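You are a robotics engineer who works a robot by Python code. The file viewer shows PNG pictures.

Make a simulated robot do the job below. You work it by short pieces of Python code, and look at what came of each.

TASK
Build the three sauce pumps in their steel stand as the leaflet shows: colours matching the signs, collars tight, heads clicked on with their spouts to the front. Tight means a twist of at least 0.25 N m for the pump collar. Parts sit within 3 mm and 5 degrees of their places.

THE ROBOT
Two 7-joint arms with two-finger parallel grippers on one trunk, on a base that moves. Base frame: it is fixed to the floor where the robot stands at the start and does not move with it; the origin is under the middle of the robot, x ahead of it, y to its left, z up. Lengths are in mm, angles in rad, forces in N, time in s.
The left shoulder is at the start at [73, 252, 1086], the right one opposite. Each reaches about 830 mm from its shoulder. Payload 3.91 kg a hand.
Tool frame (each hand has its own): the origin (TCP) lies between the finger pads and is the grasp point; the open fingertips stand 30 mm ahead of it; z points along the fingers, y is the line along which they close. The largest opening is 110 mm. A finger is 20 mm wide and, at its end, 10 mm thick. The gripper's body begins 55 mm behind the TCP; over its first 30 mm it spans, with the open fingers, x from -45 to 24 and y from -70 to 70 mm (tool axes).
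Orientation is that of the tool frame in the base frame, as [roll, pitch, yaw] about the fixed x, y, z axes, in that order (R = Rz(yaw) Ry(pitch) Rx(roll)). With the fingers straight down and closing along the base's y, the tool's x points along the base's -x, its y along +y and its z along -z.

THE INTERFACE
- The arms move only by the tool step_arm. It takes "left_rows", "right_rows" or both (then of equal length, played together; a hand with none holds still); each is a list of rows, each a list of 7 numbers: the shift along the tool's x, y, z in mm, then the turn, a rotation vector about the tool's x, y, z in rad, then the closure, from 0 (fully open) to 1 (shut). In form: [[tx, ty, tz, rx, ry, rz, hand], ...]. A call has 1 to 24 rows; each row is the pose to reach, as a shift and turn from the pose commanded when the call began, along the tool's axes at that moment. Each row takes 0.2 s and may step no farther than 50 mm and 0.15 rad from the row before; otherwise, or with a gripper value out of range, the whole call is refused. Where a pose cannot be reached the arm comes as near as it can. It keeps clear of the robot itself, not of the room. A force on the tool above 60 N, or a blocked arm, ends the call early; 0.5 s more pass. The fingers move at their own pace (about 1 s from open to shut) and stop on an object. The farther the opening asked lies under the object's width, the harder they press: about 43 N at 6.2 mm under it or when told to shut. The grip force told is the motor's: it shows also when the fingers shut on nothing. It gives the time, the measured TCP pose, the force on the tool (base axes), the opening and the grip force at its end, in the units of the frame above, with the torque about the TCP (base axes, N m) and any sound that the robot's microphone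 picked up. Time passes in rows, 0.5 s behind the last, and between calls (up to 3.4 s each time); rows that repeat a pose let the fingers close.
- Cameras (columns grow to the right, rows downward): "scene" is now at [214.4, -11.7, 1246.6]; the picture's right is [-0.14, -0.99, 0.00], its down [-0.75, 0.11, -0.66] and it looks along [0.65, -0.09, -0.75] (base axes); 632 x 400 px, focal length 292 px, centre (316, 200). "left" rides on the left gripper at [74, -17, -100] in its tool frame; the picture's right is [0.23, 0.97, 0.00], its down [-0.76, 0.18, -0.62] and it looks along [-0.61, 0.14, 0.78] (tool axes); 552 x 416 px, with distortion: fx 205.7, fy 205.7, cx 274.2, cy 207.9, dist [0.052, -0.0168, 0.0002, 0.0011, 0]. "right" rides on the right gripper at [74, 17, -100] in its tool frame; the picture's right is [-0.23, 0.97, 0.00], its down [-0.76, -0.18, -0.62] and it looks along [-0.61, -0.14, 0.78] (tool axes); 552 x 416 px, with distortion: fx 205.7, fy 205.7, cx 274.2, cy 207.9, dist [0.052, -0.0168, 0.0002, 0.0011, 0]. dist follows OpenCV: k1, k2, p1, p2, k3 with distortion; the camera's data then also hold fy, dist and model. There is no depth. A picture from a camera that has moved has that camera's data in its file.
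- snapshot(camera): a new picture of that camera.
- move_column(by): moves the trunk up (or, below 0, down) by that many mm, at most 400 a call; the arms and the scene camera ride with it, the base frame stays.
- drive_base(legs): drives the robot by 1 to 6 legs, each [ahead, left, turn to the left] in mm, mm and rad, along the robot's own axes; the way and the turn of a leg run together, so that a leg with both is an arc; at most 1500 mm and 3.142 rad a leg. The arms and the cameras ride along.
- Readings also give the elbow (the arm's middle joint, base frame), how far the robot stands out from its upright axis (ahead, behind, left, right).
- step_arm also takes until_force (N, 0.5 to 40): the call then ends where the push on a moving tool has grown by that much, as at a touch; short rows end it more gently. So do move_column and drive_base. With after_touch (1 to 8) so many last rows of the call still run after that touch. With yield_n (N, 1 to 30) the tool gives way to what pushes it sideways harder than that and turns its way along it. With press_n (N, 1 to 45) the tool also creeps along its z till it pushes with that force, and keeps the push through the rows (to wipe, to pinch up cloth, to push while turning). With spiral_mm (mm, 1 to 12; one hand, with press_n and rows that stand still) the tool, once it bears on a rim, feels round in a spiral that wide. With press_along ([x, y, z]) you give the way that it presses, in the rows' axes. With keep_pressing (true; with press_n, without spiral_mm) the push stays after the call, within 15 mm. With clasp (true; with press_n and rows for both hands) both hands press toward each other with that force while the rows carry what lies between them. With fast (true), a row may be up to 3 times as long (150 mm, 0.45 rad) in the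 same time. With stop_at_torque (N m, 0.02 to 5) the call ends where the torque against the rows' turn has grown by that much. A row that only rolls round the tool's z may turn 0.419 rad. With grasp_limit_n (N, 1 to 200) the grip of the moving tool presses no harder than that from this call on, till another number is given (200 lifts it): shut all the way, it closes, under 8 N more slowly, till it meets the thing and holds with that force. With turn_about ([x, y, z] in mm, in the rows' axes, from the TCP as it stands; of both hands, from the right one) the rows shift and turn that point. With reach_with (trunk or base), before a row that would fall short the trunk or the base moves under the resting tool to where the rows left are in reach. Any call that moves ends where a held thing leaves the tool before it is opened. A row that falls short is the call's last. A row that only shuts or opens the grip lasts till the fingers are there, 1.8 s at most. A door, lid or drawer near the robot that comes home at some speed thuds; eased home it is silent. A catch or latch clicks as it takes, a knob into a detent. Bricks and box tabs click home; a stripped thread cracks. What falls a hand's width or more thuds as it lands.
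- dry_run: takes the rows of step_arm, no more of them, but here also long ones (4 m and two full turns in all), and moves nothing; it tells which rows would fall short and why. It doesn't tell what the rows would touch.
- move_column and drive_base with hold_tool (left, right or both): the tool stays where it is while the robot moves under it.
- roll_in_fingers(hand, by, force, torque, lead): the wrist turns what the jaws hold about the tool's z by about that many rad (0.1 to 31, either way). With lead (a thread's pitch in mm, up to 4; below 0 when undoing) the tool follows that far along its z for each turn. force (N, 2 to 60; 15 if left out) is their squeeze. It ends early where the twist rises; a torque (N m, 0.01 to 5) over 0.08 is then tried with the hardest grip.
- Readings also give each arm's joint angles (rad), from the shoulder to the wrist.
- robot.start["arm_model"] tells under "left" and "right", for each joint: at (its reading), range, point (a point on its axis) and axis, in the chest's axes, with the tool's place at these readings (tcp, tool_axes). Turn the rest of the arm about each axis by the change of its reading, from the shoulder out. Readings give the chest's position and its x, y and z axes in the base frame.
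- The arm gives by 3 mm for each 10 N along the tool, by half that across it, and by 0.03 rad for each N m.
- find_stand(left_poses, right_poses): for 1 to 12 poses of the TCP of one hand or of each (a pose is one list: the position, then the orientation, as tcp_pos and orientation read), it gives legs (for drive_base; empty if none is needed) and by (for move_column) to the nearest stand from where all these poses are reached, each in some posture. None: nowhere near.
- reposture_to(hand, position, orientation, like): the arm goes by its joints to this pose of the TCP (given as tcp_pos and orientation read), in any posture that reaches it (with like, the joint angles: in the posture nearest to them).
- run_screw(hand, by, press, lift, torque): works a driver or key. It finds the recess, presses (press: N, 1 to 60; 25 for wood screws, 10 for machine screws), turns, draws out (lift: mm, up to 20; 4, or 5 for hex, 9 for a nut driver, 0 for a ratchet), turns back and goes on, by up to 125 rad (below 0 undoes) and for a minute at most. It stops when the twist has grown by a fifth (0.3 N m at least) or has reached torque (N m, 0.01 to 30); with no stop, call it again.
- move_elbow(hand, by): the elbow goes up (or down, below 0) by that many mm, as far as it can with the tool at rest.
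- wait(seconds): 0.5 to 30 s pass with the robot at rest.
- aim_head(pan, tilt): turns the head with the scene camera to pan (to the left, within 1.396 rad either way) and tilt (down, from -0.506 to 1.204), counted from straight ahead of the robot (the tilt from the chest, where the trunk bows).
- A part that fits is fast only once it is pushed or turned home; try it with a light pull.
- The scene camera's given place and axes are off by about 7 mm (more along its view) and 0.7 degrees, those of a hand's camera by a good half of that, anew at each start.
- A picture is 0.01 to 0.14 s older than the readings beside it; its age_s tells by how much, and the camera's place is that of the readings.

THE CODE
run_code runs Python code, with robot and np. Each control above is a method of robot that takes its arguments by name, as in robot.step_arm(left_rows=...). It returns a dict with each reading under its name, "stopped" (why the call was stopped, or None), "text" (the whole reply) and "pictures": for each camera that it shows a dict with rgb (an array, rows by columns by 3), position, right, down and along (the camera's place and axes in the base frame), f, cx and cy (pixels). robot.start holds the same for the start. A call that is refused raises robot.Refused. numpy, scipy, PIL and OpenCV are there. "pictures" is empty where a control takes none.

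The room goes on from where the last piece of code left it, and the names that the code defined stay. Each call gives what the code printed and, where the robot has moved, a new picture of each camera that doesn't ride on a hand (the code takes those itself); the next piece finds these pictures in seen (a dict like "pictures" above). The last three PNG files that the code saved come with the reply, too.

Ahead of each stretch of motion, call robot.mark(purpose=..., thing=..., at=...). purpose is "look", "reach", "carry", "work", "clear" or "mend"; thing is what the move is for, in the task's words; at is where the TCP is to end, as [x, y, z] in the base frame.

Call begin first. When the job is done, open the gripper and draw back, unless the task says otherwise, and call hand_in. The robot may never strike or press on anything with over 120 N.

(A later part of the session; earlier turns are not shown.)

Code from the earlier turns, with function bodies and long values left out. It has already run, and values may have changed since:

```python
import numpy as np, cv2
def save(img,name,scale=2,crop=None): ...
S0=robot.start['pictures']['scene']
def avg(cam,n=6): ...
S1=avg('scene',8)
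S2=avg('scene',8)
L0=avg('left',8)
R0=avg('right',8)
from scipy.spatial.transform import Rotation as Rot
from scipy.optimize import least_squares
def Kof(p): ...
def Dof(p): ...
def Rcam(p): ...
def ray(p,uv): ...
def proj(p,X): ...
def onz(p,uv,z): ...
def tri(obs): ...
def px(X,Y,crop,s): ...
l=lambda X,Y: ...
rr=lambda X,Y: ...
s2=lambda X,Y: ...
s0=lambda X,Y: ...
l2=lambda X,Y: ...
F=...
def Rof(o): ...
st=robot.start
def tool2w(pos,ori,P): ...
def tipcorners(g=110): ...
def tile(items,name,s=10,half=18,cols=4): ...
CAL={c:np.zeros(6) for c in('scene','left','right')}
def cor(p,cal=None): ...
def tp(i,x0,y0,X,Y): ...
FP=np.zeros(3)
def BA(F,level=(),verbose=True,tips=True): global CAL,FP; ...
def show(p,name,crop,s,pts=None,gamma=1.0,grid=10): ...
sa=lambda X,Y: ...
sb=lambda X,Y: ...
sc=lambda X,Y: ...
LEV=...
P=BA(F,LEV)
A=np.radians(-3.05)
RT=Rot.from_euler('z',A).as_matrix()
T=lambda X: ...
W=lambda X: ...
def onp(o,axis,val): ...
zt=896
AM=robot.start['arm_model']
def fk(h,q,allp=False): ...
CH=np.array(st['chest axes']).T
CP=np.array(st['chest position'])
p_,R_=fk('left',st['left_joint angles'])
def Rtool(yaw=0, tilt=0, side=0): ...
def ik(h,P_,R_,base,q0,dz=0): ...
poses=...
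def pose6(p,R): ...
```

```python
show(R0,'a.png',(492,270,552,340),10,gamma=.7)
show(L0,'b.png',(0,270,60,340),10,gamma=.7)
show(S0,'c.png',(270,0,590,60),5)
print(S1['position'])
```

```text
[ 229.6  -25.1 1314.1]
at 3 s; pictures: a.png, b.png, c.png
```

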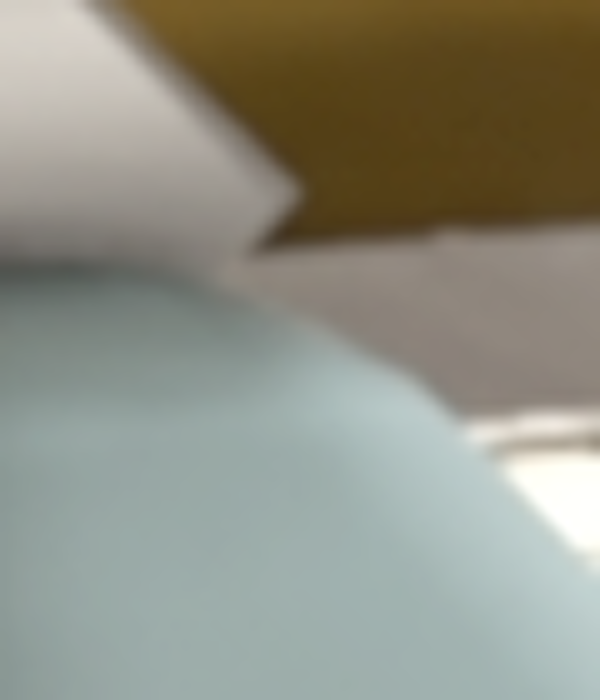

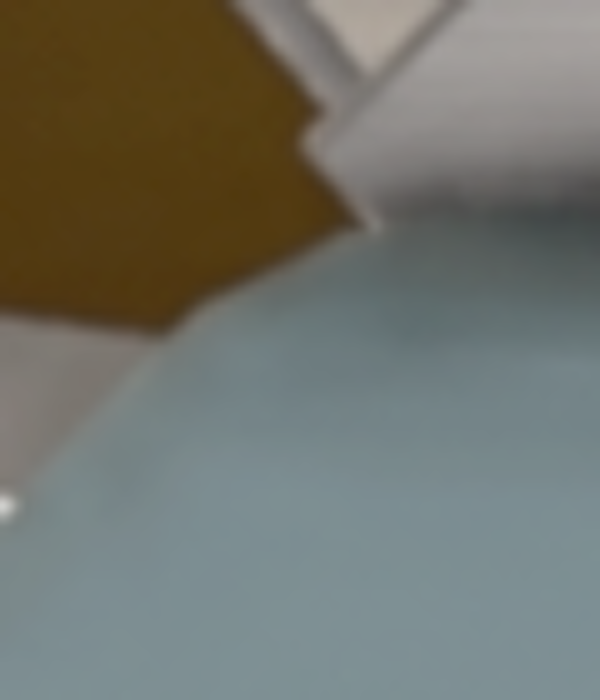

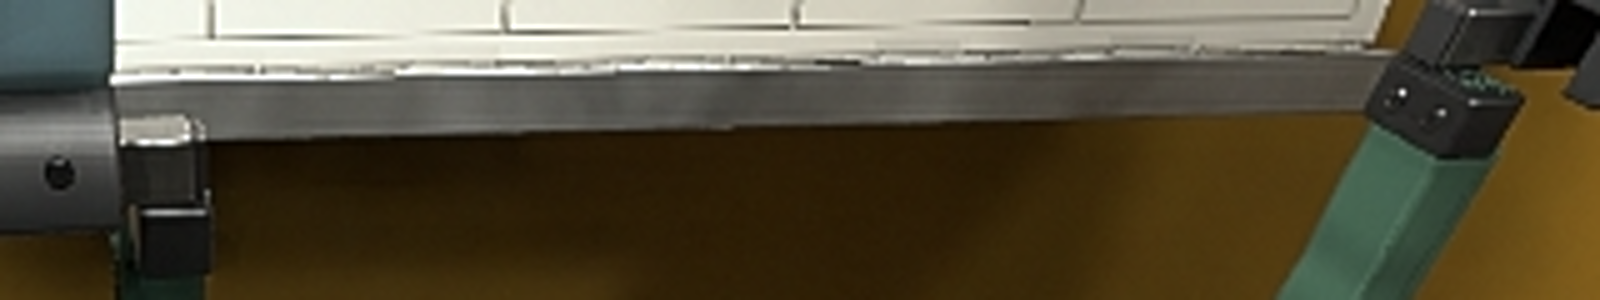

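```python
def line2d(obs):
    A_=[];b=[]
    for p,uv in obs:
        o,d=ray(cor(p),uv); o=T(o)[[0,2]]; d=T(d)[[0,2]]; n=np.array([-d[1],d[0]])/np.linalg.norm(d); A_.append(n); b.append(n@o)
    x=np.linalg.lstsq(np.array(A_),np.array(b),rcond=None)[0]; return x.round(1),(np.array(A_)@x-b).round(1)
bot=[(R0,px(500,228,(492,270),10)),(L0,px(80,320,(0,270),10)),(S0,px(700,128,(270,0),5)),(S1,px(700,252,(200,240),5)),(S2,px(700,442,(420,0),6))]
top=[(R0,px(520,417,(492,270),10)),(L0,px(8,495,(0,270),10)),(S0,px(700,70,(270,0),5)),(S1,px(700,212,(200,240),5)),(S2,px(700,362,(420,0),6))]
print(line2d(bot),line2d(top))
u=line2d(top)[0][0]
print('right end',onp((S1,(466.3,271)),0,u),'left end of card',onp((S1,(210,250)),0,u+10), onp((S1,(209,93)),0,u+50))
print('upper shelf',onp((S1,(440,18)),0,800),onp((S1,(440,95)),0,800))
```

```text
(array([ 662.9, 1085.3]), array([ 0.3,  0.1, -0.2, -0.3,  0.1])) (array([ 656.5, 1102.8]), array([-0.2,  0.1,  0.5,  0.1, -0.4]))
right end [ 656.5 -374.9 1104.6] left end of card [ 666.5   53.1 1164.3] [ 706.5   49.7 1393.6]
upper shelf [ 800.  -378.5 1572.1] [ 800.  -391.3 1427.2]
at 3 s; pictures: none, as the robot has not moved
```

```python
robot.mark(purpose="look",thing="floor beside the table",at=[480,23,1089])
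r=robot.aim_head(pan=-0.45,tilt=1.2)
S3=avg('scene',4); S3['cam']='scene'
g=[[x,y,0] for x in range(0,701,100) for y in range(-800,401,100)]
show(S3,'a.png',(0,0,632,400),2,pts=g,gamma=.7)
```

```text
at 4 s; pictures: scene, a.png
```

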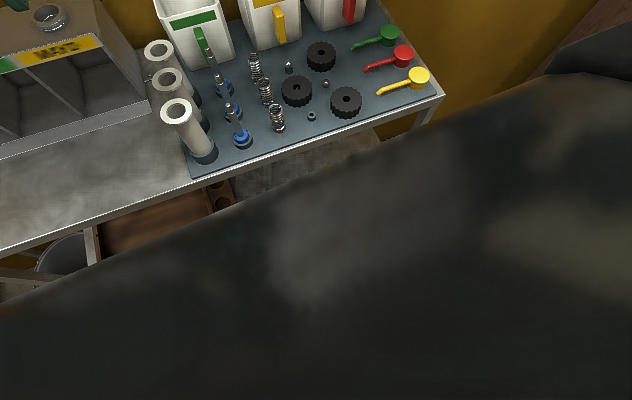

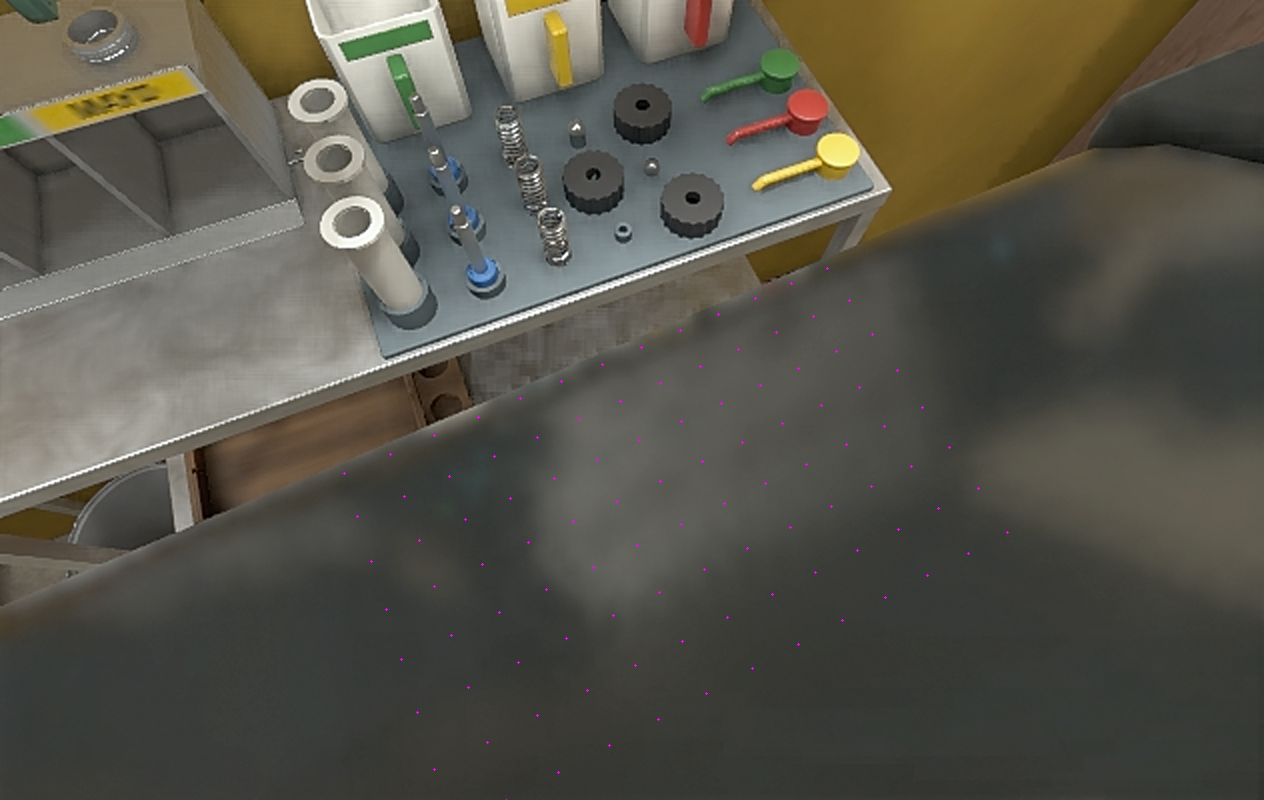

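```python
print(tri([(cor(L0),(167.5,1.5)),(cor(S0),(413,358))]),tri([(cor(L0),(321,60)),(cor(S0),(235,373))]))
LAST={}
def upd(r,quiet=False):
    if 'left_tcp_pos' in r: LAST.update({k:v for k,v in r.items() if k!='pictures'})
    if not quiet:
        R=RT.T@Rof(LAST['left_orientation'])@np.diag([-1.,1,-1])
        print('t',LAST['time_s'],'T',T(LAST['left_tcp_pos']).round(1),'rpy',Rot.from_matrix(R).as_euler('xyz',degrees=True).round(1),'F',T(LAST['left_force']).round(1),'M',LAST['left_ft_torque'],'gap',LAST['left_finger_gap'],'grip',LAST['left_grasp_force'],'q',np.round(LAST['left_joint angles'],2),'stopped',r.get('stopped'))
        known=('time_s','left_','right_','trunk','robot x','stands out','chest','head pan')
        for ln in r['text'].split('\n'):
            if not ln.startswith(known): print('   >',ln)
    return r
def pic(cam='left',n=5):
    q=avg(cam,n); q['cam']=cam; q['tcp']=np.array(LAST['left_tcp_pos']); q['ori']=np.array(LAST['left_orientation']); q['gap']=LAST['left_finger_gap']; return q
robot.mark(purpose="reach",thing="red jar",at=[530,-260,1089])
upd(robot.aim_head(pan=0.5,tilt=0.72),True)
r=upd(robot.drive_base(legs=[[82,-152,-0.25]]))
print(r['robot x, y, heading'],r['right_tcp_pos'])
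L1=pic(); S4=pic('scene')
show(L1,'a.png',(0,0,552,300),3,pts=np.array(list(P.values())))
show(S4,'b.png',(100,60,632,360),3,pts=np.array(list(P.values())))
```

```text
(array([ 394.71679963, -374.61443408,  157.9179366 ]), [[0.0, 0.0], [0.0, -0.0]]) (array([423.96156969, 206.40518386, 176.37755452]), [[0.6, 0.1], [0.8, -0.2]])
t 8.5 T [ 542.  -231.2 1089.4] rpy [  0.   -0.1 -11.3] F [0.2 1.2 0.1] M [-0.01, 0.01, 0.0] gap 109.9 grip 0.1 q [ 2.29  0.21 -1.22  1.52  1.74 -1.96  1.39] stopped None
[60.0, -161.7, -0.245] [454.8, -640.2, 1087.7]
at 8 s; pictures: scene, a.png, b.png
```

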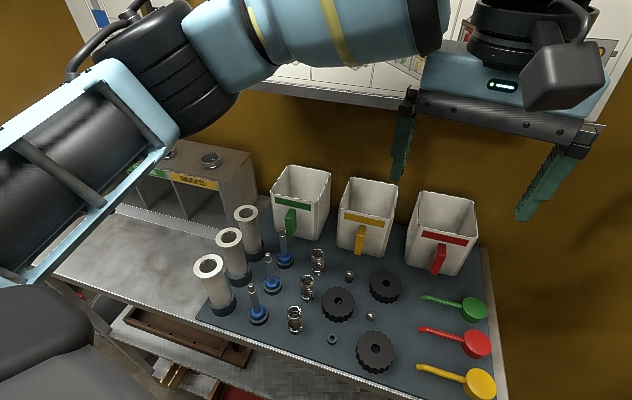

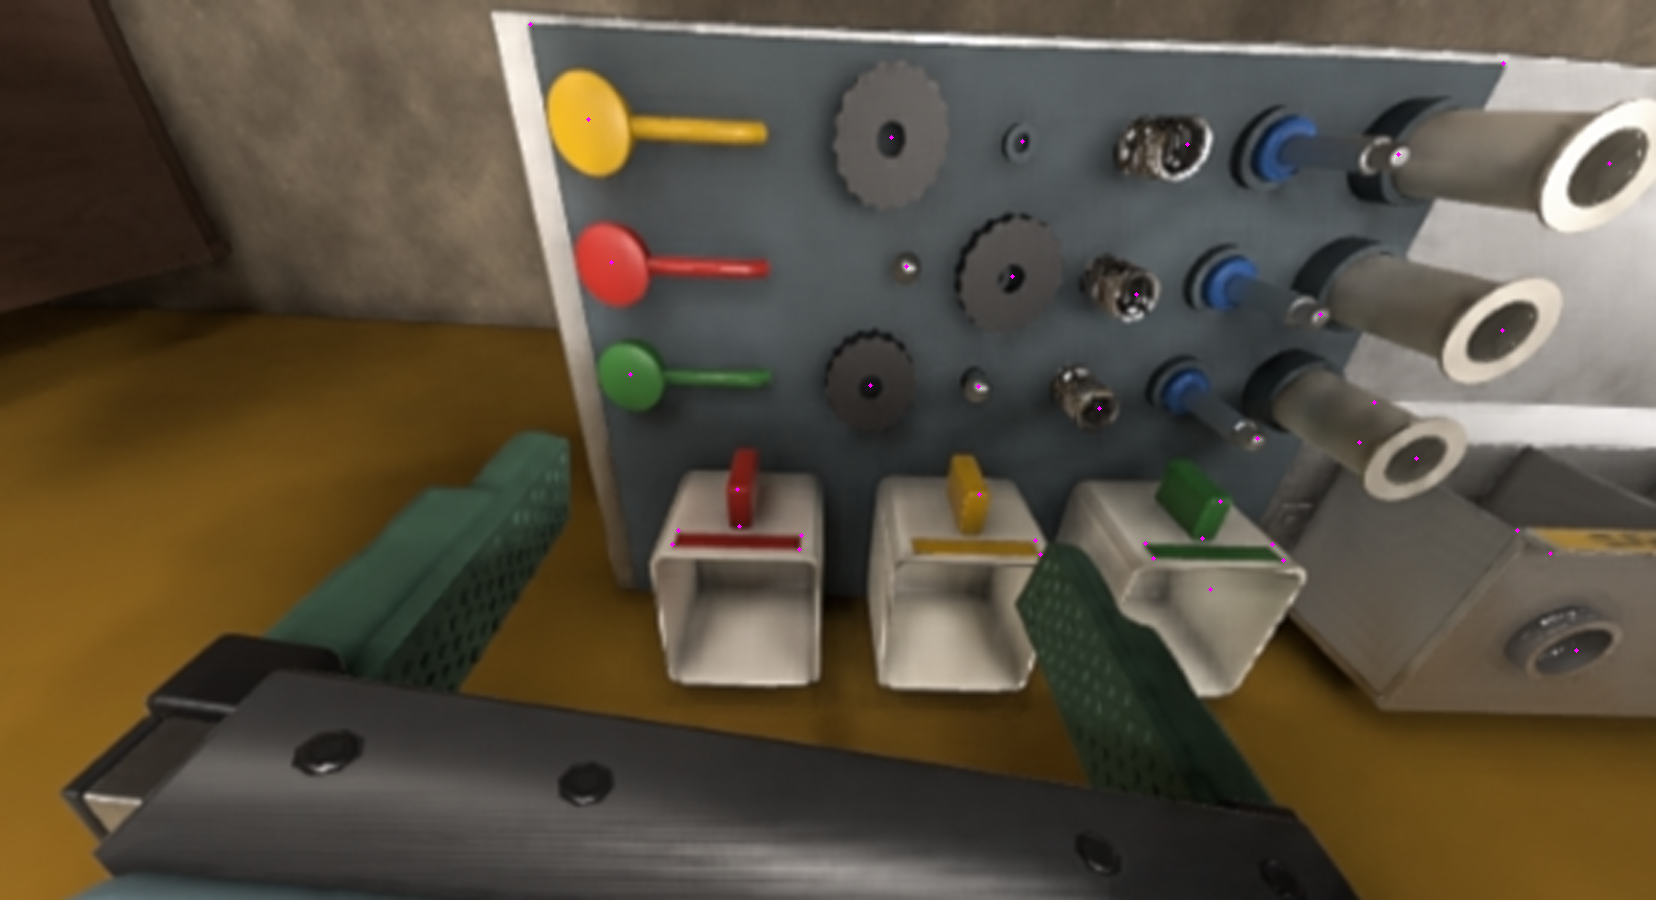

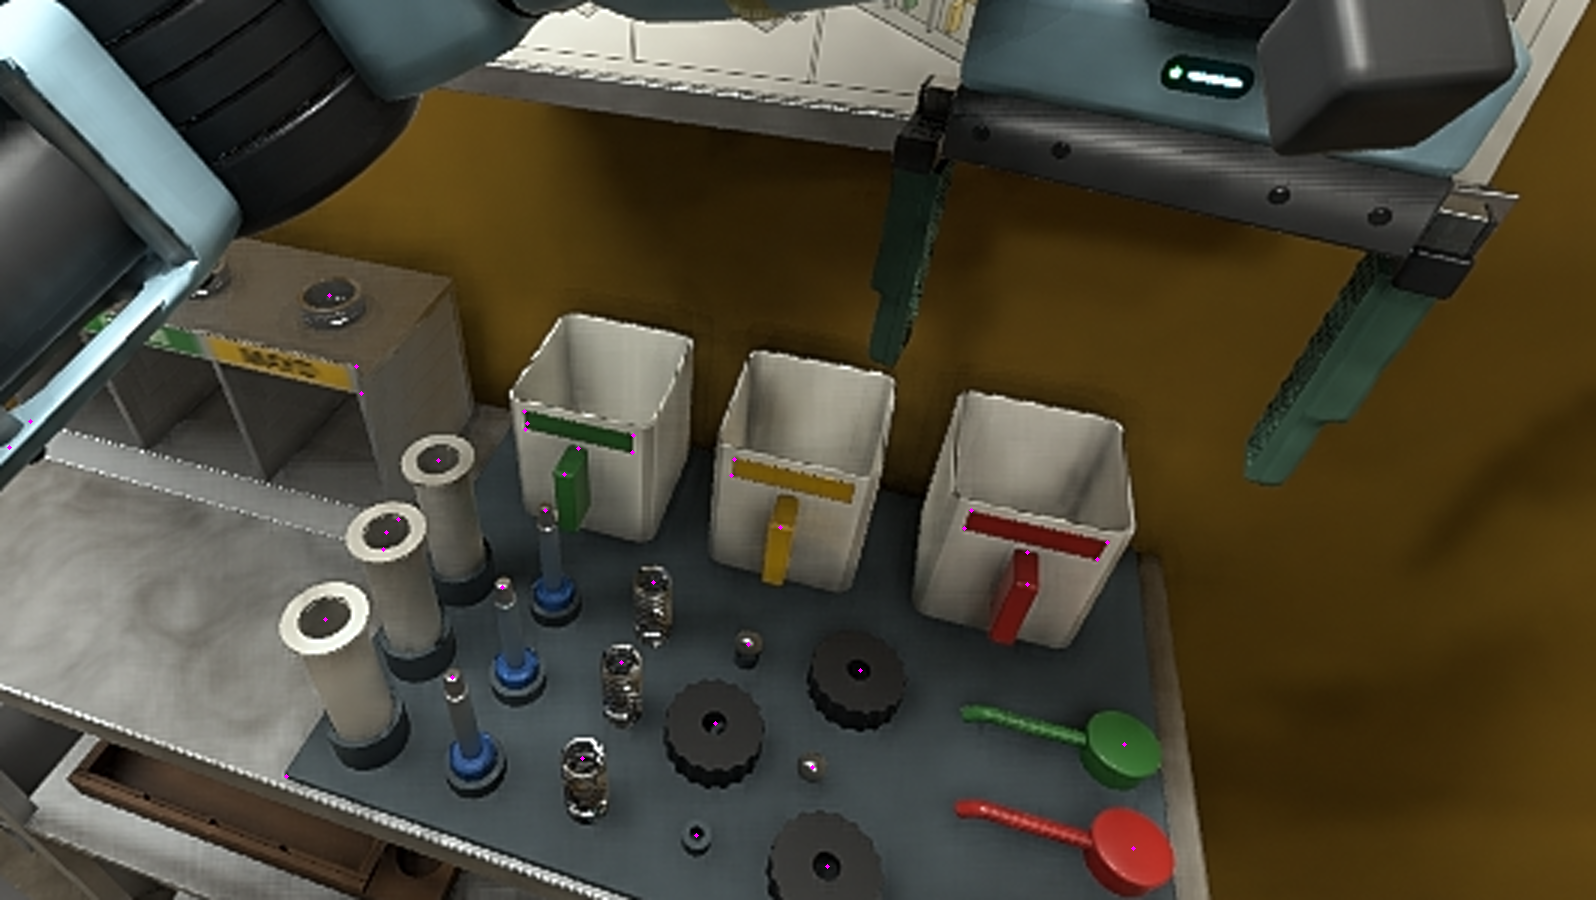

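```python
GR=[0.0]
def cur(): return np.array(LAST['left_tcp_pos']),Rof(LAST['left_orientation'])
def clo(gap): return float(np.clip(1-gap/110,0,1))
def mkrows(wps,step=42,astep=.125,blend=35,start=None,minrows=2,tail=0,ease=(1.5,2.5)):
    # wps: (table position, world rotation or None, closure or None[, blend])
    p0,R0_=cur() if start is None else start
    V=[np.r_[np.zeros(6),GR[0]]]; B=[0]; R=R0_; c=GR[0]
    for w in wps:
        if len(w)>1 and w[1] is not None: R=w[1]
        if len(w)>2 and w[2] is not None: c=w[2]
        V.append(np.r_[R0_.T@(W(w[0])-p0),Rot.from_matrix(R0_.T@R).as_rotvec(),c]); B.append(w[3] if len(w)>3 else blend)
    V=np.array(V); cost=lambda d:np.maximum(np.linalg.norm(d[...,:3],axis=-1)/step,np.linalg.norm(d[...,3:6],axis=-1)/astep)
    D=[V[0]]
    for i in range(1,len(V)-1):
        la=np.linalg.norm(V[i,:3]-V[i-1,:3])+1e-6; lb=np.linalg.norm(V[i+1,:3]-V[i,:3])+1e-6
        a=V[i]+(V[i-1]-V[i])*min(.5,B[i]/la); b=V[i]+(V[i+1]-V[i])*min(.5,B[i]/lb)
        for t in np.linspace(0,1,12): D.append((1-t)**2*a+2*t*(1-t)*V[i]+t*t*b)
    D.append(V[-1]); D=np.array(D); s=np.r_[0,np.cumsum(cost(np.diff(D,axis=0))+1e-9)]
    n=max(minrows,int(np.ceil(s[-1]+(ease[0]+ease[1])/2)))
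    t=np.arange(n)+.5; v=np.minimum(1,np.minimum(t/max(ease[0],1e-3),(n-t)/max(ease[1],1e-3))); ss=np.cumsum(v)/v.sum()*s[-1]
    rows=np.stack([np.interp(ss,s,D[:,k]) for k in range(7)],1); rows[:,6]=np.clip(rows[:,6],0,1)
    return [list(map(float,r)) for r in rows]+[list(map(float,rows[-1]))]*tail
def go(wps,check=True,dry=False,kw=None,**k):
    rows=mkrows(wps,**k)
    if check or dry:
        d=robot.dry_run(left_rows=rows[:24] if len(rows)>24 else rows)
        if dry: print(len(rows),d['text']); return rows
        if not dry_ok(d): print('DRY',d['text']); raise RuntimeError('not reachable')
    assert len(rows)<=24,len(rows)
    r=robot.step_arm(left_rows=rows,**(kw or {})); GR[0]=rows[-1][6]
    return upd(r)
RJ=Rtool(0,25); zJ=T(RJ[:,2])
gJ=np.array([627.3,-272,876.])
rows=go([(gJ-zJ*65,RJ,clo(46))],dry=True)
print(robot.dry_run(left_rows=rows))
```

```text
7 every row is in reach
{'stopped': None, 'text': 'every row is in reach', 'every row is in reach': '', 'pictures': {}}
at 8 s; pictures: scene
```

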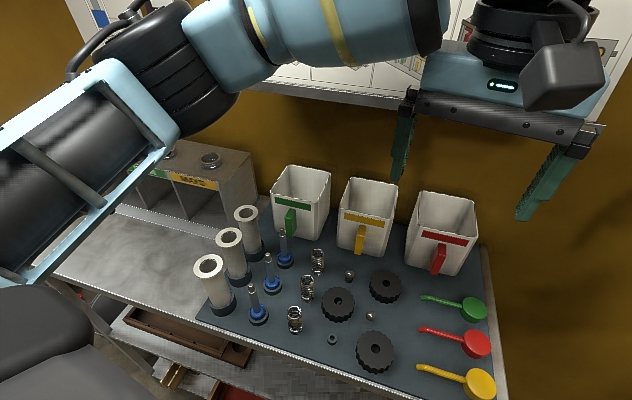

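```python
def dry_ok(d): return d['text'].strip().startswith('every row is in reach')
def mark(purpose,thing,at): robot.mark(purpose=purpose,thing=thing,at=[float(x) for x in W(at).round(1)])
mark('reach','red jar',gJ)
go([(gJ-zJ*65,RJ,clo(46))])
print(LAST['left_elbow'],LAST['chest position'])
L2=pic()
show(L2,'a.png',(0,0,552,300),3,pts=np.array(list(P.values())))
```

```text
t 10.5 T [ 600.2 -271.2  934. ] rpy [ -0.2 -24.9   0. ] F [ 0.1  0.2 -0.1] M [-0.06, -0.05, 0.01] gap 45.8 grip 0.0 q [ 2.21  0.18 -1.62  1.66  1.24 -1.57  1.68] stopped None
   > left joints allow a turn about the tool's z of: [4.712, -1.571]
[521.8, 9.7, 1116.3] [114.8, -175.5, 1093.6]
at 10 s; pictures: scene, a.png
```

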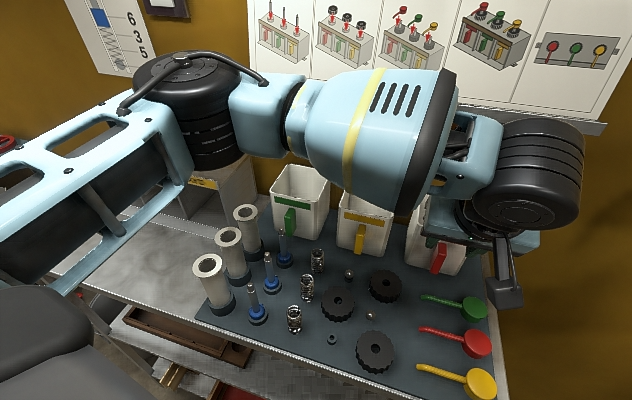

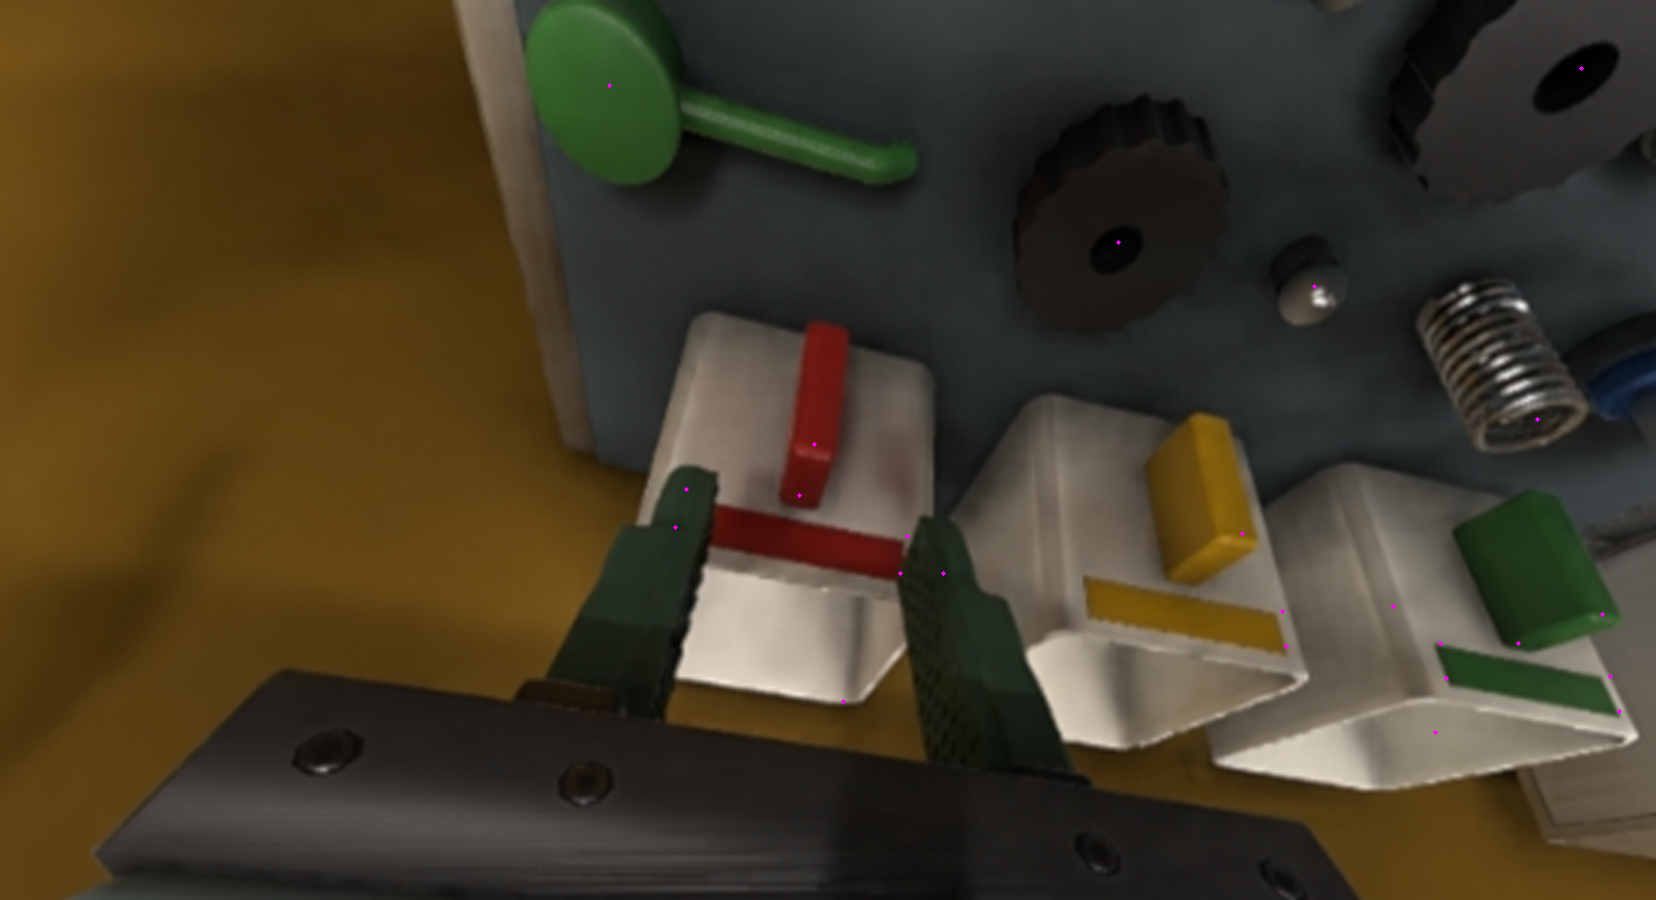

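```python
from scipy.ndimage import map_coordinates, gaussian_filter
def circ(c,r,n=72,ang=None):
    a=np.linspace(0,2*np.pi,n,endpoint=False) if ang is None else ang
    return W(np.array(c)+np.stack([r*np.cos(a),r*np.sin(a),0*a],1))
def edges(p,c,r,pol=0,rng=3.,n=72,ang=None,sig=.6,thr=3,ch=None):
    q=cor(p); im=p['rgb'].astype(float)
    im=np.stack([gaussian_filter(im[...,k],sig) for k in range(3)],-1)
    a=np.linspace(0,2*np.pi,n,endpoint=False) if ang is None else np.radians(ang)
    U=proj(q,circ(c,r,ang=a)); Tn=proj(q,circ(c,r,ang=a+.01))-U; N=np.stack([Tn[:,1],-Tn[:,0]],1); N/=np.linalg.norm(N,axis=1)[:,None]
    N*=np.sign(((proj(q,circ(c,r+.5,ang=a))-U)*N).sum(1))[:,None]
    s=np.arange(-rng-.5,rng+.51,.1); out=[]
    for u,nn,aa in zip(U,N,a):
        pts=u+s[:,None]*nn
        if pts.min()<1 or pts[:,0].max()>im.shape[1]-2 or pts[:,1].max()>im.shape[0]-2: continue
        v=np.stack([map_coordinates(im[...,k],[pts[:,1],pts[:,0]],order=1) for k in range(3)],1)
        g=v[10:]-v[:-10]
        g=(g@np.array(ch)) if ch is not None else (np.linalg.norm(g,axis=1)/1.73 if pol==0 else pol*g.mean(1))
        i=np.argmax(g)
        if g[i]>thr and 0<i<len(g)-1:
            m=(g>.75*g[i])&(np.abs(np.arange(len(g))-i)<12); w=(g-.75*g[i])*m
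            out.append(np.r_[u+((s[5:-5]*w).sum()/w.sum())*nn,nn,aa])
    return np.array(out)
def cfit(ps,c,r,pol=0,rng=3.,fitr=True,fitz=False,it=3,**k):
    ps=ps if isinstance(ps,list) else [ps]; c=np.array(c,float)
    for j in range(it):
        E=[edges(p,c,r,pol,rng if j==0 else max(1.5,rng/2),**k) for p in ps]; Q=[cor(p) for p in ps]
        def f(x):
            return np.concatenate([((proj(q,circ([x[0],x[1],x[2] if fitz else c[2]],x[3] if fitr else r,ang=e[:,4]))-e[:,:2])*e[:,2:4]).sum(1) for q,e in zip(Q,E) if len(e)])
        s=least_squares(f,np.r_[c,r],loss='cauchy',f_scale=.35)
        c=np.array([s.x[0],s.x[1],s.x[2] if fitz else c[2]]); r=s.x[3] if fitr else r
    return c,r,np.median(np.abs(s.fun)),len(s.fun)
def inpic(p,X,m=12):
    u=proj(cor(p),X)[0]; h,w=p['rgb'].shape[:2]; return m<u[0]<w-m and m<u[1]<h-m and (np.array(X)-p['position'])@p['along']>0
PN={'S0':S0,'S2':S2,'S3':S3,'S4':S4,'L0':L0,'L1':L1,'L2':L2,'R0':R0}
CF={'barrel1':(12.3,1,'S0 S2 S3 S4 L0 L1'),'barrel2':(12.3,1,'S0 S2 S3 S4 L0 L1'),'barrel3':(12.3,1,'S0 S2 S3 S4 L0 L1'),
'collar1':(7,1,'S0 S2 S3 S4 L0 L1 R0'),'collar2':(7,1,'S0 S2 S3 S4 L0 L1 L2 R0'),'collar3':(7,1,'S0 S2 S3 S4 L0 L1 L2 R0')}
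for k,(r_,pol,ns) in CF.items():
    F[k]=[]
    for n_ in ns.split():
        c,r2,e,m=cfit(PN[n_],T(P[k]),r_,pol,rng=3.5 if n_=='L2' else 2)
        print(k,n_,c.round(1),round(r2,1),round(e,2),m); F[k].append((PN[n_],tuple(proj(cor(PN[n_]),W(c))[0])))
m3=lambda p:(lambda X,Y:(p,px(X,Y,(0,0),3)))
a=m3(L2)
for k,xy in dict(rBL=(905,541),rTL=(900,580),yBL=(1277,616),yTL=(1287,653),gBR=(1436,646),gTR=(1449,684),gTL=(1621,716),gBL=(1607,679),rhF=(813,452),rhB=(798,504)).items(): F[k].append(a(*xy))
a=m3(L1)
for k,xy in dict(matFR=(531,25),matFL=(1505,64),rTL=(801,548),rTR=(673,547),rBL=(802,536),rBR=(677,534),neckY=(1577,649),ring=(1021,142)).items(): F[k].append(a(*xy))
P=BA(F,LEV,verbose=False)
for c in CAL: print(c,np.round(CAL[c][:3],1),np.round(np.degrees(CAL[c][3:]),2))
print(FP)
for k in P: print(k,T(P[k]).round(1),np.abs([proj(cor(p),P[k])[0]-uv for p,uv in F[k]]).max().round(1))
```

```text
barrel1 S0 [475.9  58.2 900.4] 12.3 0.14 72
barrel1 S2 [475.7  58.5 900.4] 12.3 0.13 72
barrel1 S3 [475.3  57.6 900.4] 12.4 0.13 72
barrel1 S4 [475.7  59.  900.4] 12.2 0.11 72
barrel1 L0 [475.8  58.  900.4] 12.2 0.06 72
barrel1 L1 [476.2  58.6 900.4] 12.3 0.11 66
barrel2 S0 [532.9  57.9 900.4] 12.3 0.1 72
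barrel2 S2 [532.6  58.3 900.4] 12.3 0.12 72
barrel2 S3 [532.1  57.4 900.4] 12.3 0.1 72
barrel2 S4 [532.8  58.7 900.4] 12.2 0.11 72
barrel2 L0 [532.6  58.  900.4] 12.1 0.06 72
barrel2 L1 [533.   58.4 900.4] 12.2 0.06 72
barrel3 S0 [589.7  57.9 900.4] 12.3 0.08 72
barrel3 S2 [589.6  58.3 900.4] 12.2 0.12 72
barrel3 S3 [588.6  57.4 900.4] 12.2 0.11 72
barrel3 S4 [589.8  58.6 900.4] 12.2 0.1 72
barrel3 L0 [589.5  57.8 900.4] 12.0 0.05 72
barrel3 L1 [589.9  58.1 900.4] 12.1 0.07 72
collar1 S0 [ 475.  -196.8  808.9] 6.7 0.09 72
collar1 S2 [ 474.7 -196.9  808.9] 6.6 0.11 72
collar1 S3 [ 474.5 -196.7  808.9] 6.5 0.1 72
collar1 S4 [ 474.9 -196.4  808.9] 6.7 0.09 72
collar1 L0 [ 475.5 -196.8  808.9] 6.5 0.05 72
collar1 L1 [ 476.  -196.8  808.9] 6.6 0.06 72
collar1 R0 [ 475.2 -197.3  808.9] 6.5 0.08 72
collar2 S0 [ 531.  -126.2  809. ] 6.5 0.09 72
collar2 S2 [ 530.4 -125.8  809. ] 6.8 0.11 67
collar2 S3 [ 530.2 -126.2  809. ] 6.6 0.13 66
collar2 S4 [ 530.8 -125.7  809. ] 6.8 0.11 67
collar2 L0 [ 531.4 -125.9  809. ] 6.8 0.08 64
collar2 L1 [ 531.6 -126.5  809. ] 6.6 0.11 69
collar2 L2 [ 532.3 -125.3  809. ] 6.8 0.06 72
collar2 R0 [ 530.8 -126.5  809. ] 6.3 0.05 61
collar3 S0 [ 588.6 -196.7  808.9] 6.5 0.11 72
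collar3 S2 [ 588.6 -196.8  808.9] 6.7 0.11 72
collar3 S3 [ 587.8 -196.8  808.9] 6.4 0.11 72
collar3 S4 [ 588.7 -196.5  808.9] 6.6 0.07 72
collar3 L0 [ 589.1 -196.9  808.9] 6.4 0.05 72
collar3 L1 [ 589.8 -196.9  808.9] 6.6 0.06 72
collar3 L2 [ 591.  -196.5  808.9] 6.8 0.05 72
collar3 R0 [ 588.9 -197.4  808.9] 6.3 0.04 72
scene [7.  4.8 0.9] [-0.56 -0.19 -0.71]
left [2.1 2.9 0.6] [-0.1   0.16  0.04]
right [2.1 1.6 3. ] [-0.56  0.31 -0.25]
[ 1.31016564 -1.41237045 -0.26674287]
barrel1 [475.2  58.  902.2] 0.2
barrel2 [532.1  58.  902.2] 0.2
barrel3 [589.   58.  902.2] 0.2
rod1 [474.5  -6.7 883.2] 0.3
rod2 [530.7  -6.5 883.3] 0.3
rod3 [587.4  -6.7 883.3] 0.6
ball3 [739.9  80.  794.7] 0.5
ball2 [ 529.2 -181.6  797.9] 0.3
ball1 [ 589.1 -131.3  805.4] 0.8
ring [ 475.1 -131.5  797.6] 0.5
collar1 [ 475.4 -196.9  810.4] 0.2
collar2 [ 530.9 -126.   810.5] 0.3
collar3 [ 589.4 -196.9  810.5] 0.1
headY [ 474.6 -339.9  808.6] 0.2
headR [ 531.9 -340.1  808.6] 0.3
headG [ 588.8 -339.8  808.7] 0.3
matFL [440.2  91.6 787.8] 0.7
matFR [ 442.  -365.3  787.7] 0.3
lipR [600.9 128.  782.5] 0.8
lipL [600.3 455.2 782.5] 0.3
signR [623.7 129.7 905. ] 0.8
spring1 [473.9 -71.6 844.3] 0.5
spring2 [531.4 -72.  843.7] 0.8
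spring3 [587.7 -72.  843.8] 0.2
gTL [651.7  33.6 893.2] 0.5
gTR [652.8 -37.4 893.1] 1.2
gBL [650.4  33.4 879.4] 1.3
gBR [651.8 -37.6 879. ] 0.4
rTL [ 653.4 -236.2  893.4] 0.8
rTR [ 652.9 -306.8  893.5] 0.4
rBL [ 652.5 -235.6  879.2] 0.5
rBR [ 652.8 -306.7  879.1] 0.4
yTL [ 652.2 -100.9  893.3] 0.5
yBL [ 652.  -100.7  879.4] 1.1
ghF [627.3  -1.7 872.8] 0.4
ghB [651.3  -1.5 872.8] 0.4
rhF [ 628.4 -271.7  872.7] 0.5
rhB [ 652.3 -271.9  872.9] 0.7
yhF [ 626.6 -136.2  872.5] 0.4
lip2R [624.6 128.5 788.6] 0.6
lip2L [624.6 456.  788.6] 0.6
signTR [625.1 128.5 925.1] 0.2
signTL [623.6 458.4 925.1] 0.8
neckY [681.6 183.2 928.6] 0.3
at 10 s; pictures: none, as the robot has not moved
```

```python
gJ=np.array([627.3,-272,877.])
go([(gJ,RJ,clo(36))],step=30)
def grip(c,limit=None,n=1):
    kw={} if limit is None else {'grasp_limit_n':limit}
    r=robot.step_arm(left_rows=[[0,0,0,0,0,0,c]]*n,**kw); GR[0]=c; return upd(r)
grip(1.0)
L3=pic()
show(L3,'a.png',(0,0,552,300),3,pts=np.array(list(P.values())))
```

```text
t 12.3 T [ 627.2 -270.5  876.8] rpy [ -0.1 -24.8   0. ] F [0.5 0.2 0.3] M [-0.01, -0.02, 0.0] gap 36.1 grip 0.0 q [ 2.11  0.17 -1.69  1.55  1.14 -1.47  1.63] stopped None
   > left joints allow a turn about the tool's z of: [4.712, -2.269]
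t 13.1 T [ 627.1 -270.6  876.7] rpy [ -0.1 -24.9   0. ] F [ 0.6  0.  -0.1] M [-0.06, -0.06, 0.03] gap 13.4 grip 43.0 q [ 2.11  0.17 -1.69  1.55  1.14 -1.47  1.63] stopped None
   > left joints allow a turn about the tool's z of: [4.712, -2.269]
at 13 s; pictures: scene, a.png
```

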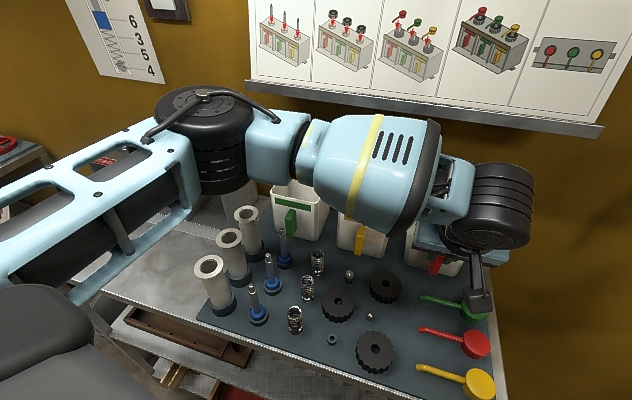

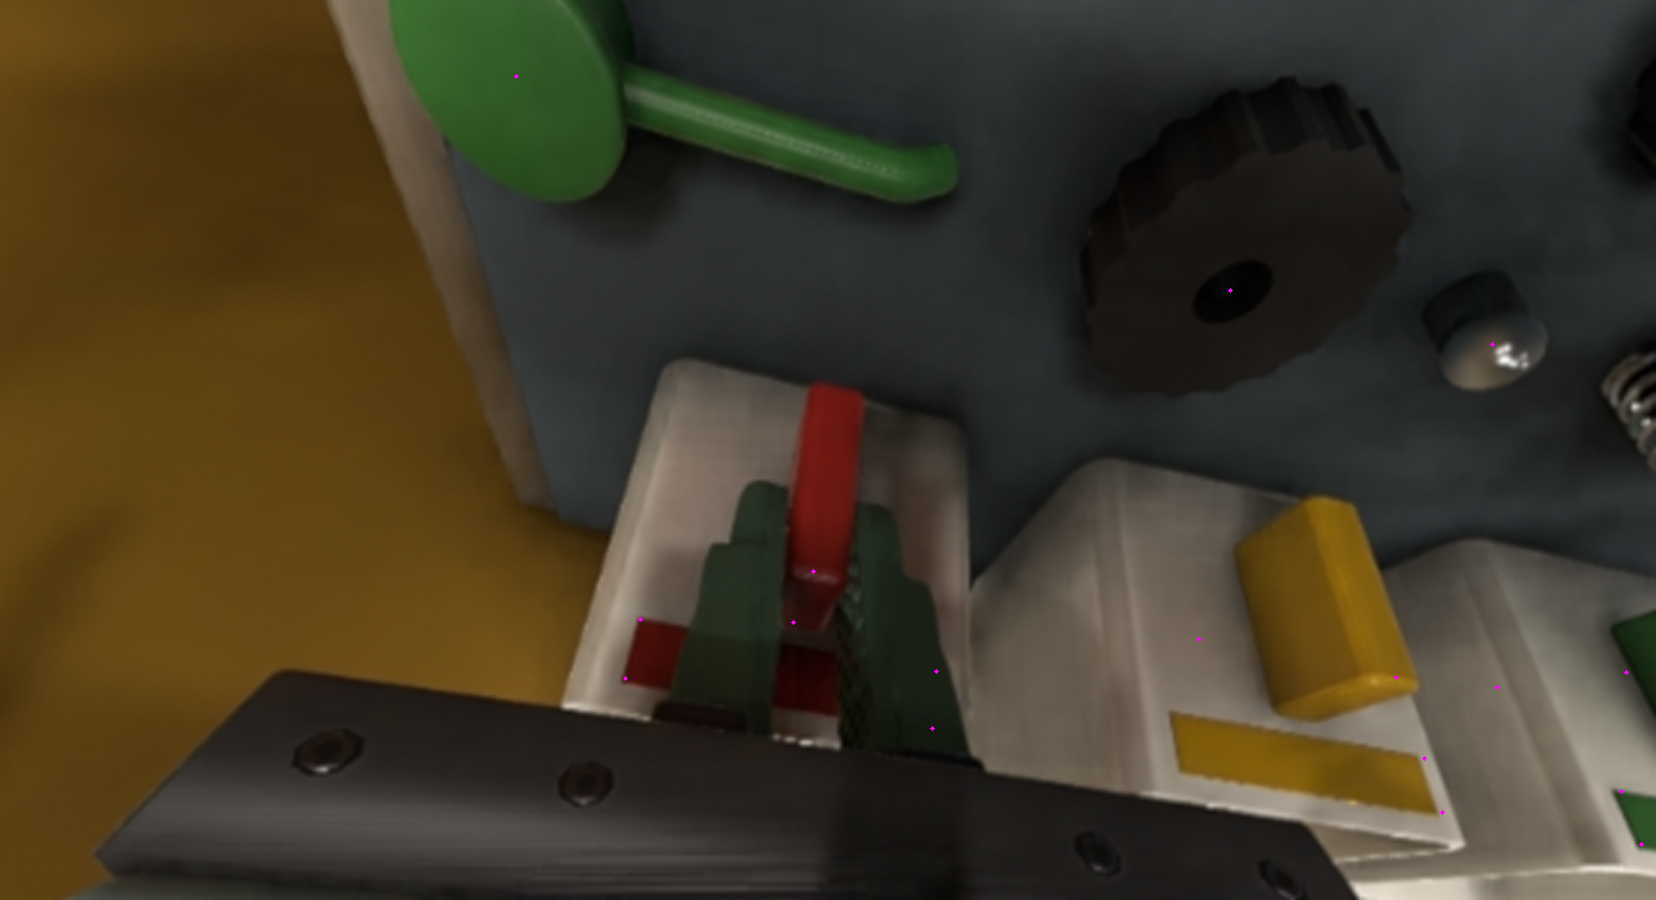

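```python
for q4 in(2.3,2.4,2.5):
    q=np.array(LAST['left_joint angles']); q[3]=q4; pts=fk('left',q,True)[2]; print(q4,np.linalg.norm(pts[5]-pts[1]).round(0))
def chestpt(pts): return pts@np.array(LAST['chest axes'])+np.array(LAST['chest position'])
print(T(chestpt(fk('left',LAST['left_joint angles'],True)[2])).round(0))
wpsR=[([622,-272,930],RJ),([565,-262,1035],RJ,None,50),([545,150,1040],RJ,None,80),([487,330,1005],RJ,None,50),([487,400,900],RJ)]
rows=go(wpsR,dry=True,step=48)
for v in(183.5,291.5):
    rows=mkrows([([622,-272,930],RJ),([565,-262,1035],RJ,None,50),([545,60,1040],RJ,None,80),([492,v-30,1025],RJ,None,30),([492,v,882],RJ)],step=60)
    print(v,len(rows),robot.dry_run(left_rows=rows)['text'])
```

```text
2.3 317.0
2.4 289.0
2.5 260.0
[[ 175.    5. 1088.]
 [ 189.   74. 1088.]
 [ 289.   71. 1089.]
 [ 521.   34. 1086.]
 [ 550.  -64. 1075.]
 [ 547. -271. 1051.]
 [ 571. -271. 1001.]]
21 every row is in reach
183.5 15 left hand would fall short: row 12, 13, 14, 15 (row 12: joint 4 at its end (1 is at the shoulder); short by 27.0 mm and 0.0 rad; the last pose is in reach with the trunk moved by 50.0 mm; with reach_with the robot looks for a place from which the rows are in reach)
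291.5 16 every row is in reach
at 13 s; pictures: scene
```

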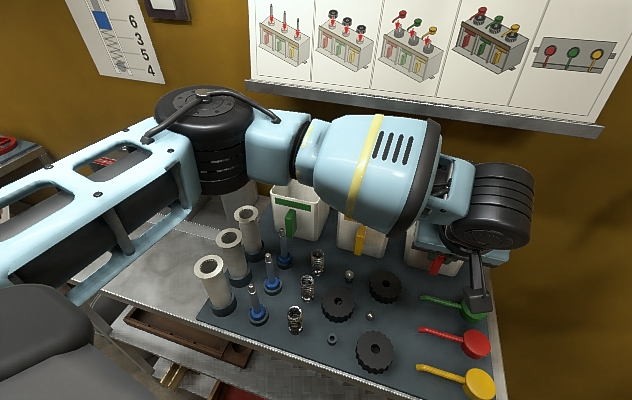

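```python
mark('carry','red jar',[487,400,900])
r=upd(robot.move_column(by=80))
print(r['chest position'],r['chest axes'],r['trunk travel left (down, up)'],r['right_tcp_pos'],r['head pan, tilt'])
print(T(chestpt(fk('left',LAST['left_joint angles'],True)[2])).round(0))
L4=pic()
show(L4,'a.png',(0,0,552,300),3)
```

```text
t 14.6 T [ 628.5 -272.5  955.8] rpy [  0.1 -24.8  -0.2] F [ 0.1  0.2 -1.2] M [-0.01, 0.11, 0.02] gap 13.4 grip 43.2 q [ 1.56  0.08 -1.14  1.47  0.66 -1.79  1.3 ] stopped None
[96.4, -171.9, 1178.5] [[0.8892, -0.2281, -0.3966], [0.2485, 0.9686, 0.0002], [0.3841, -0.0987, 0.918]] [-430.0, 84.0] [456.8, -639.8, 1166.0] [0.499, 0.723]
[[ 159.    8. 1171.]
 [ 173.   77. 1171.]
 [ 264.   67. 1131.]
 [ 478.   16. 1047.]
 [ 518.  -77. 1065.]
 [ 548. -273. 1129.]
 [ 571. -273. 1079.]]
at 15 s; pictures: scene, a.png
```

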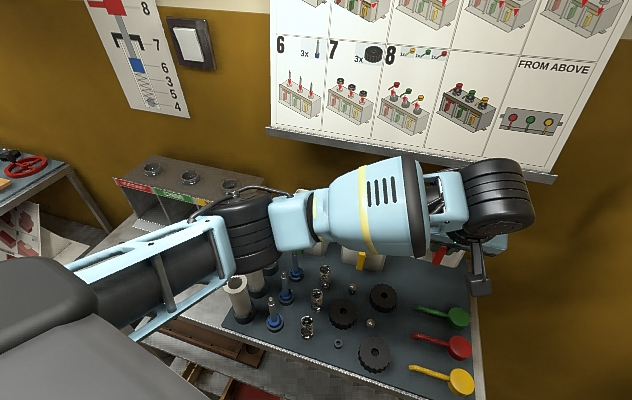

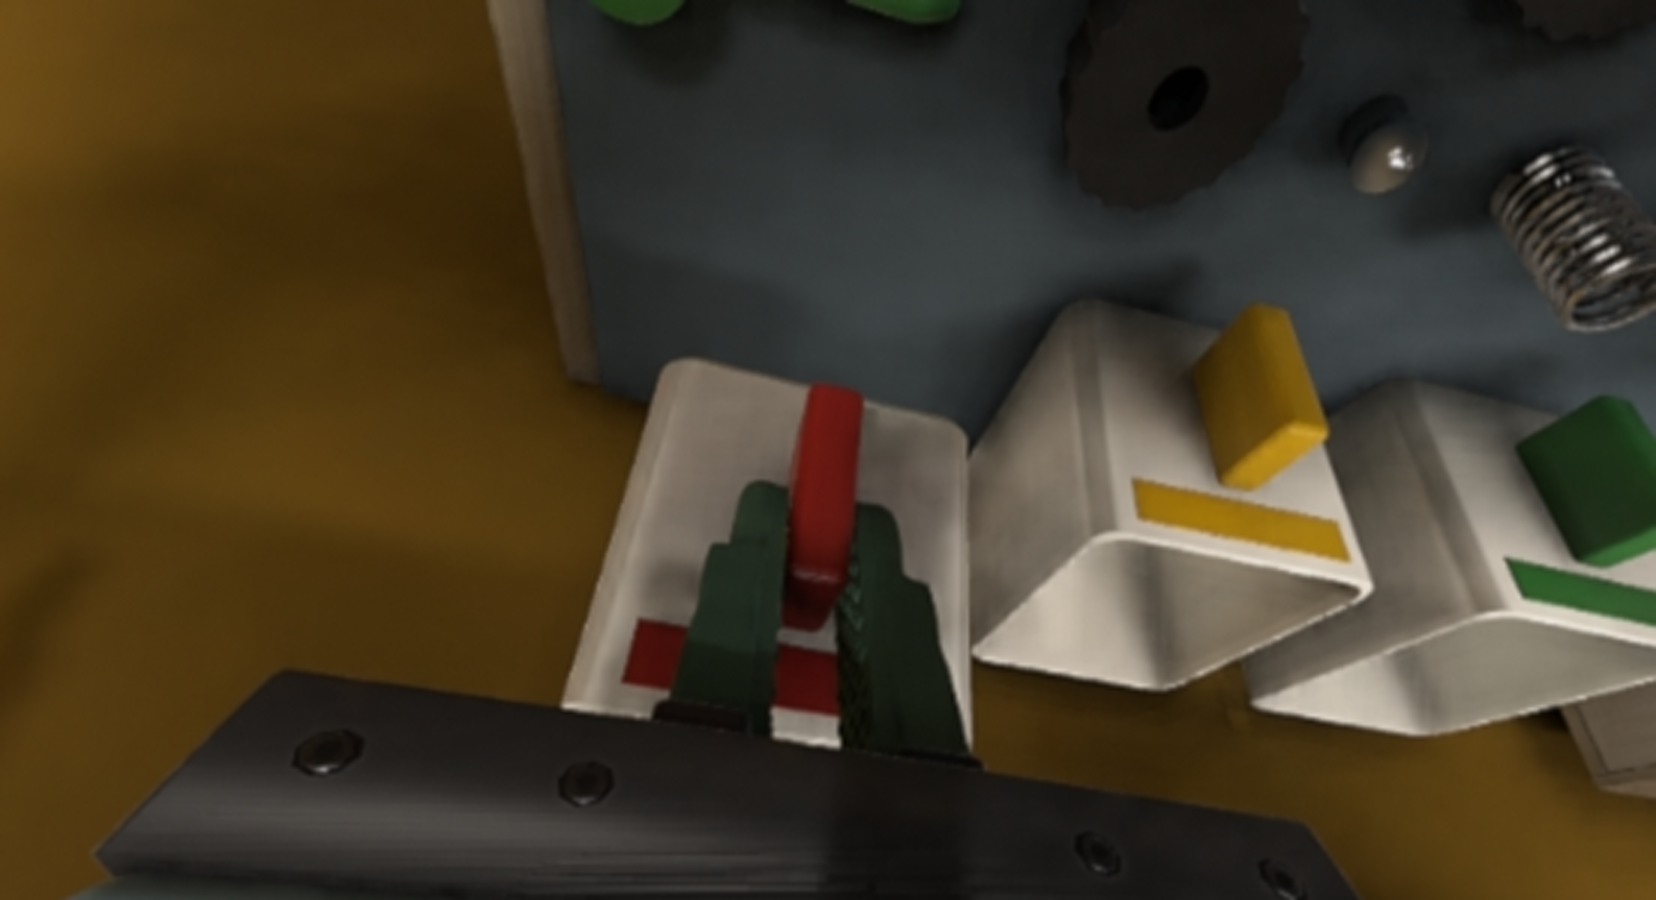

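```python
S5=pic('scene',8)
show(S5,'a.png',(85,0,205,125),8)
show(S5,'b.png',(100,145,290,265),8,pts=np.array(list(P.values())),gamma=.7)
wpsR=[([565,-262,1035],RJ,None,50),([545,150,1040],RJ,None,80),([487,330,1005],RJ,None,50),([487,400,900],RJ)]
rows=go(wpsR,dry=True,step=48)
```

```text
19 every row is in reach
at 15 s; pictures: scene, a.png, b.png
```

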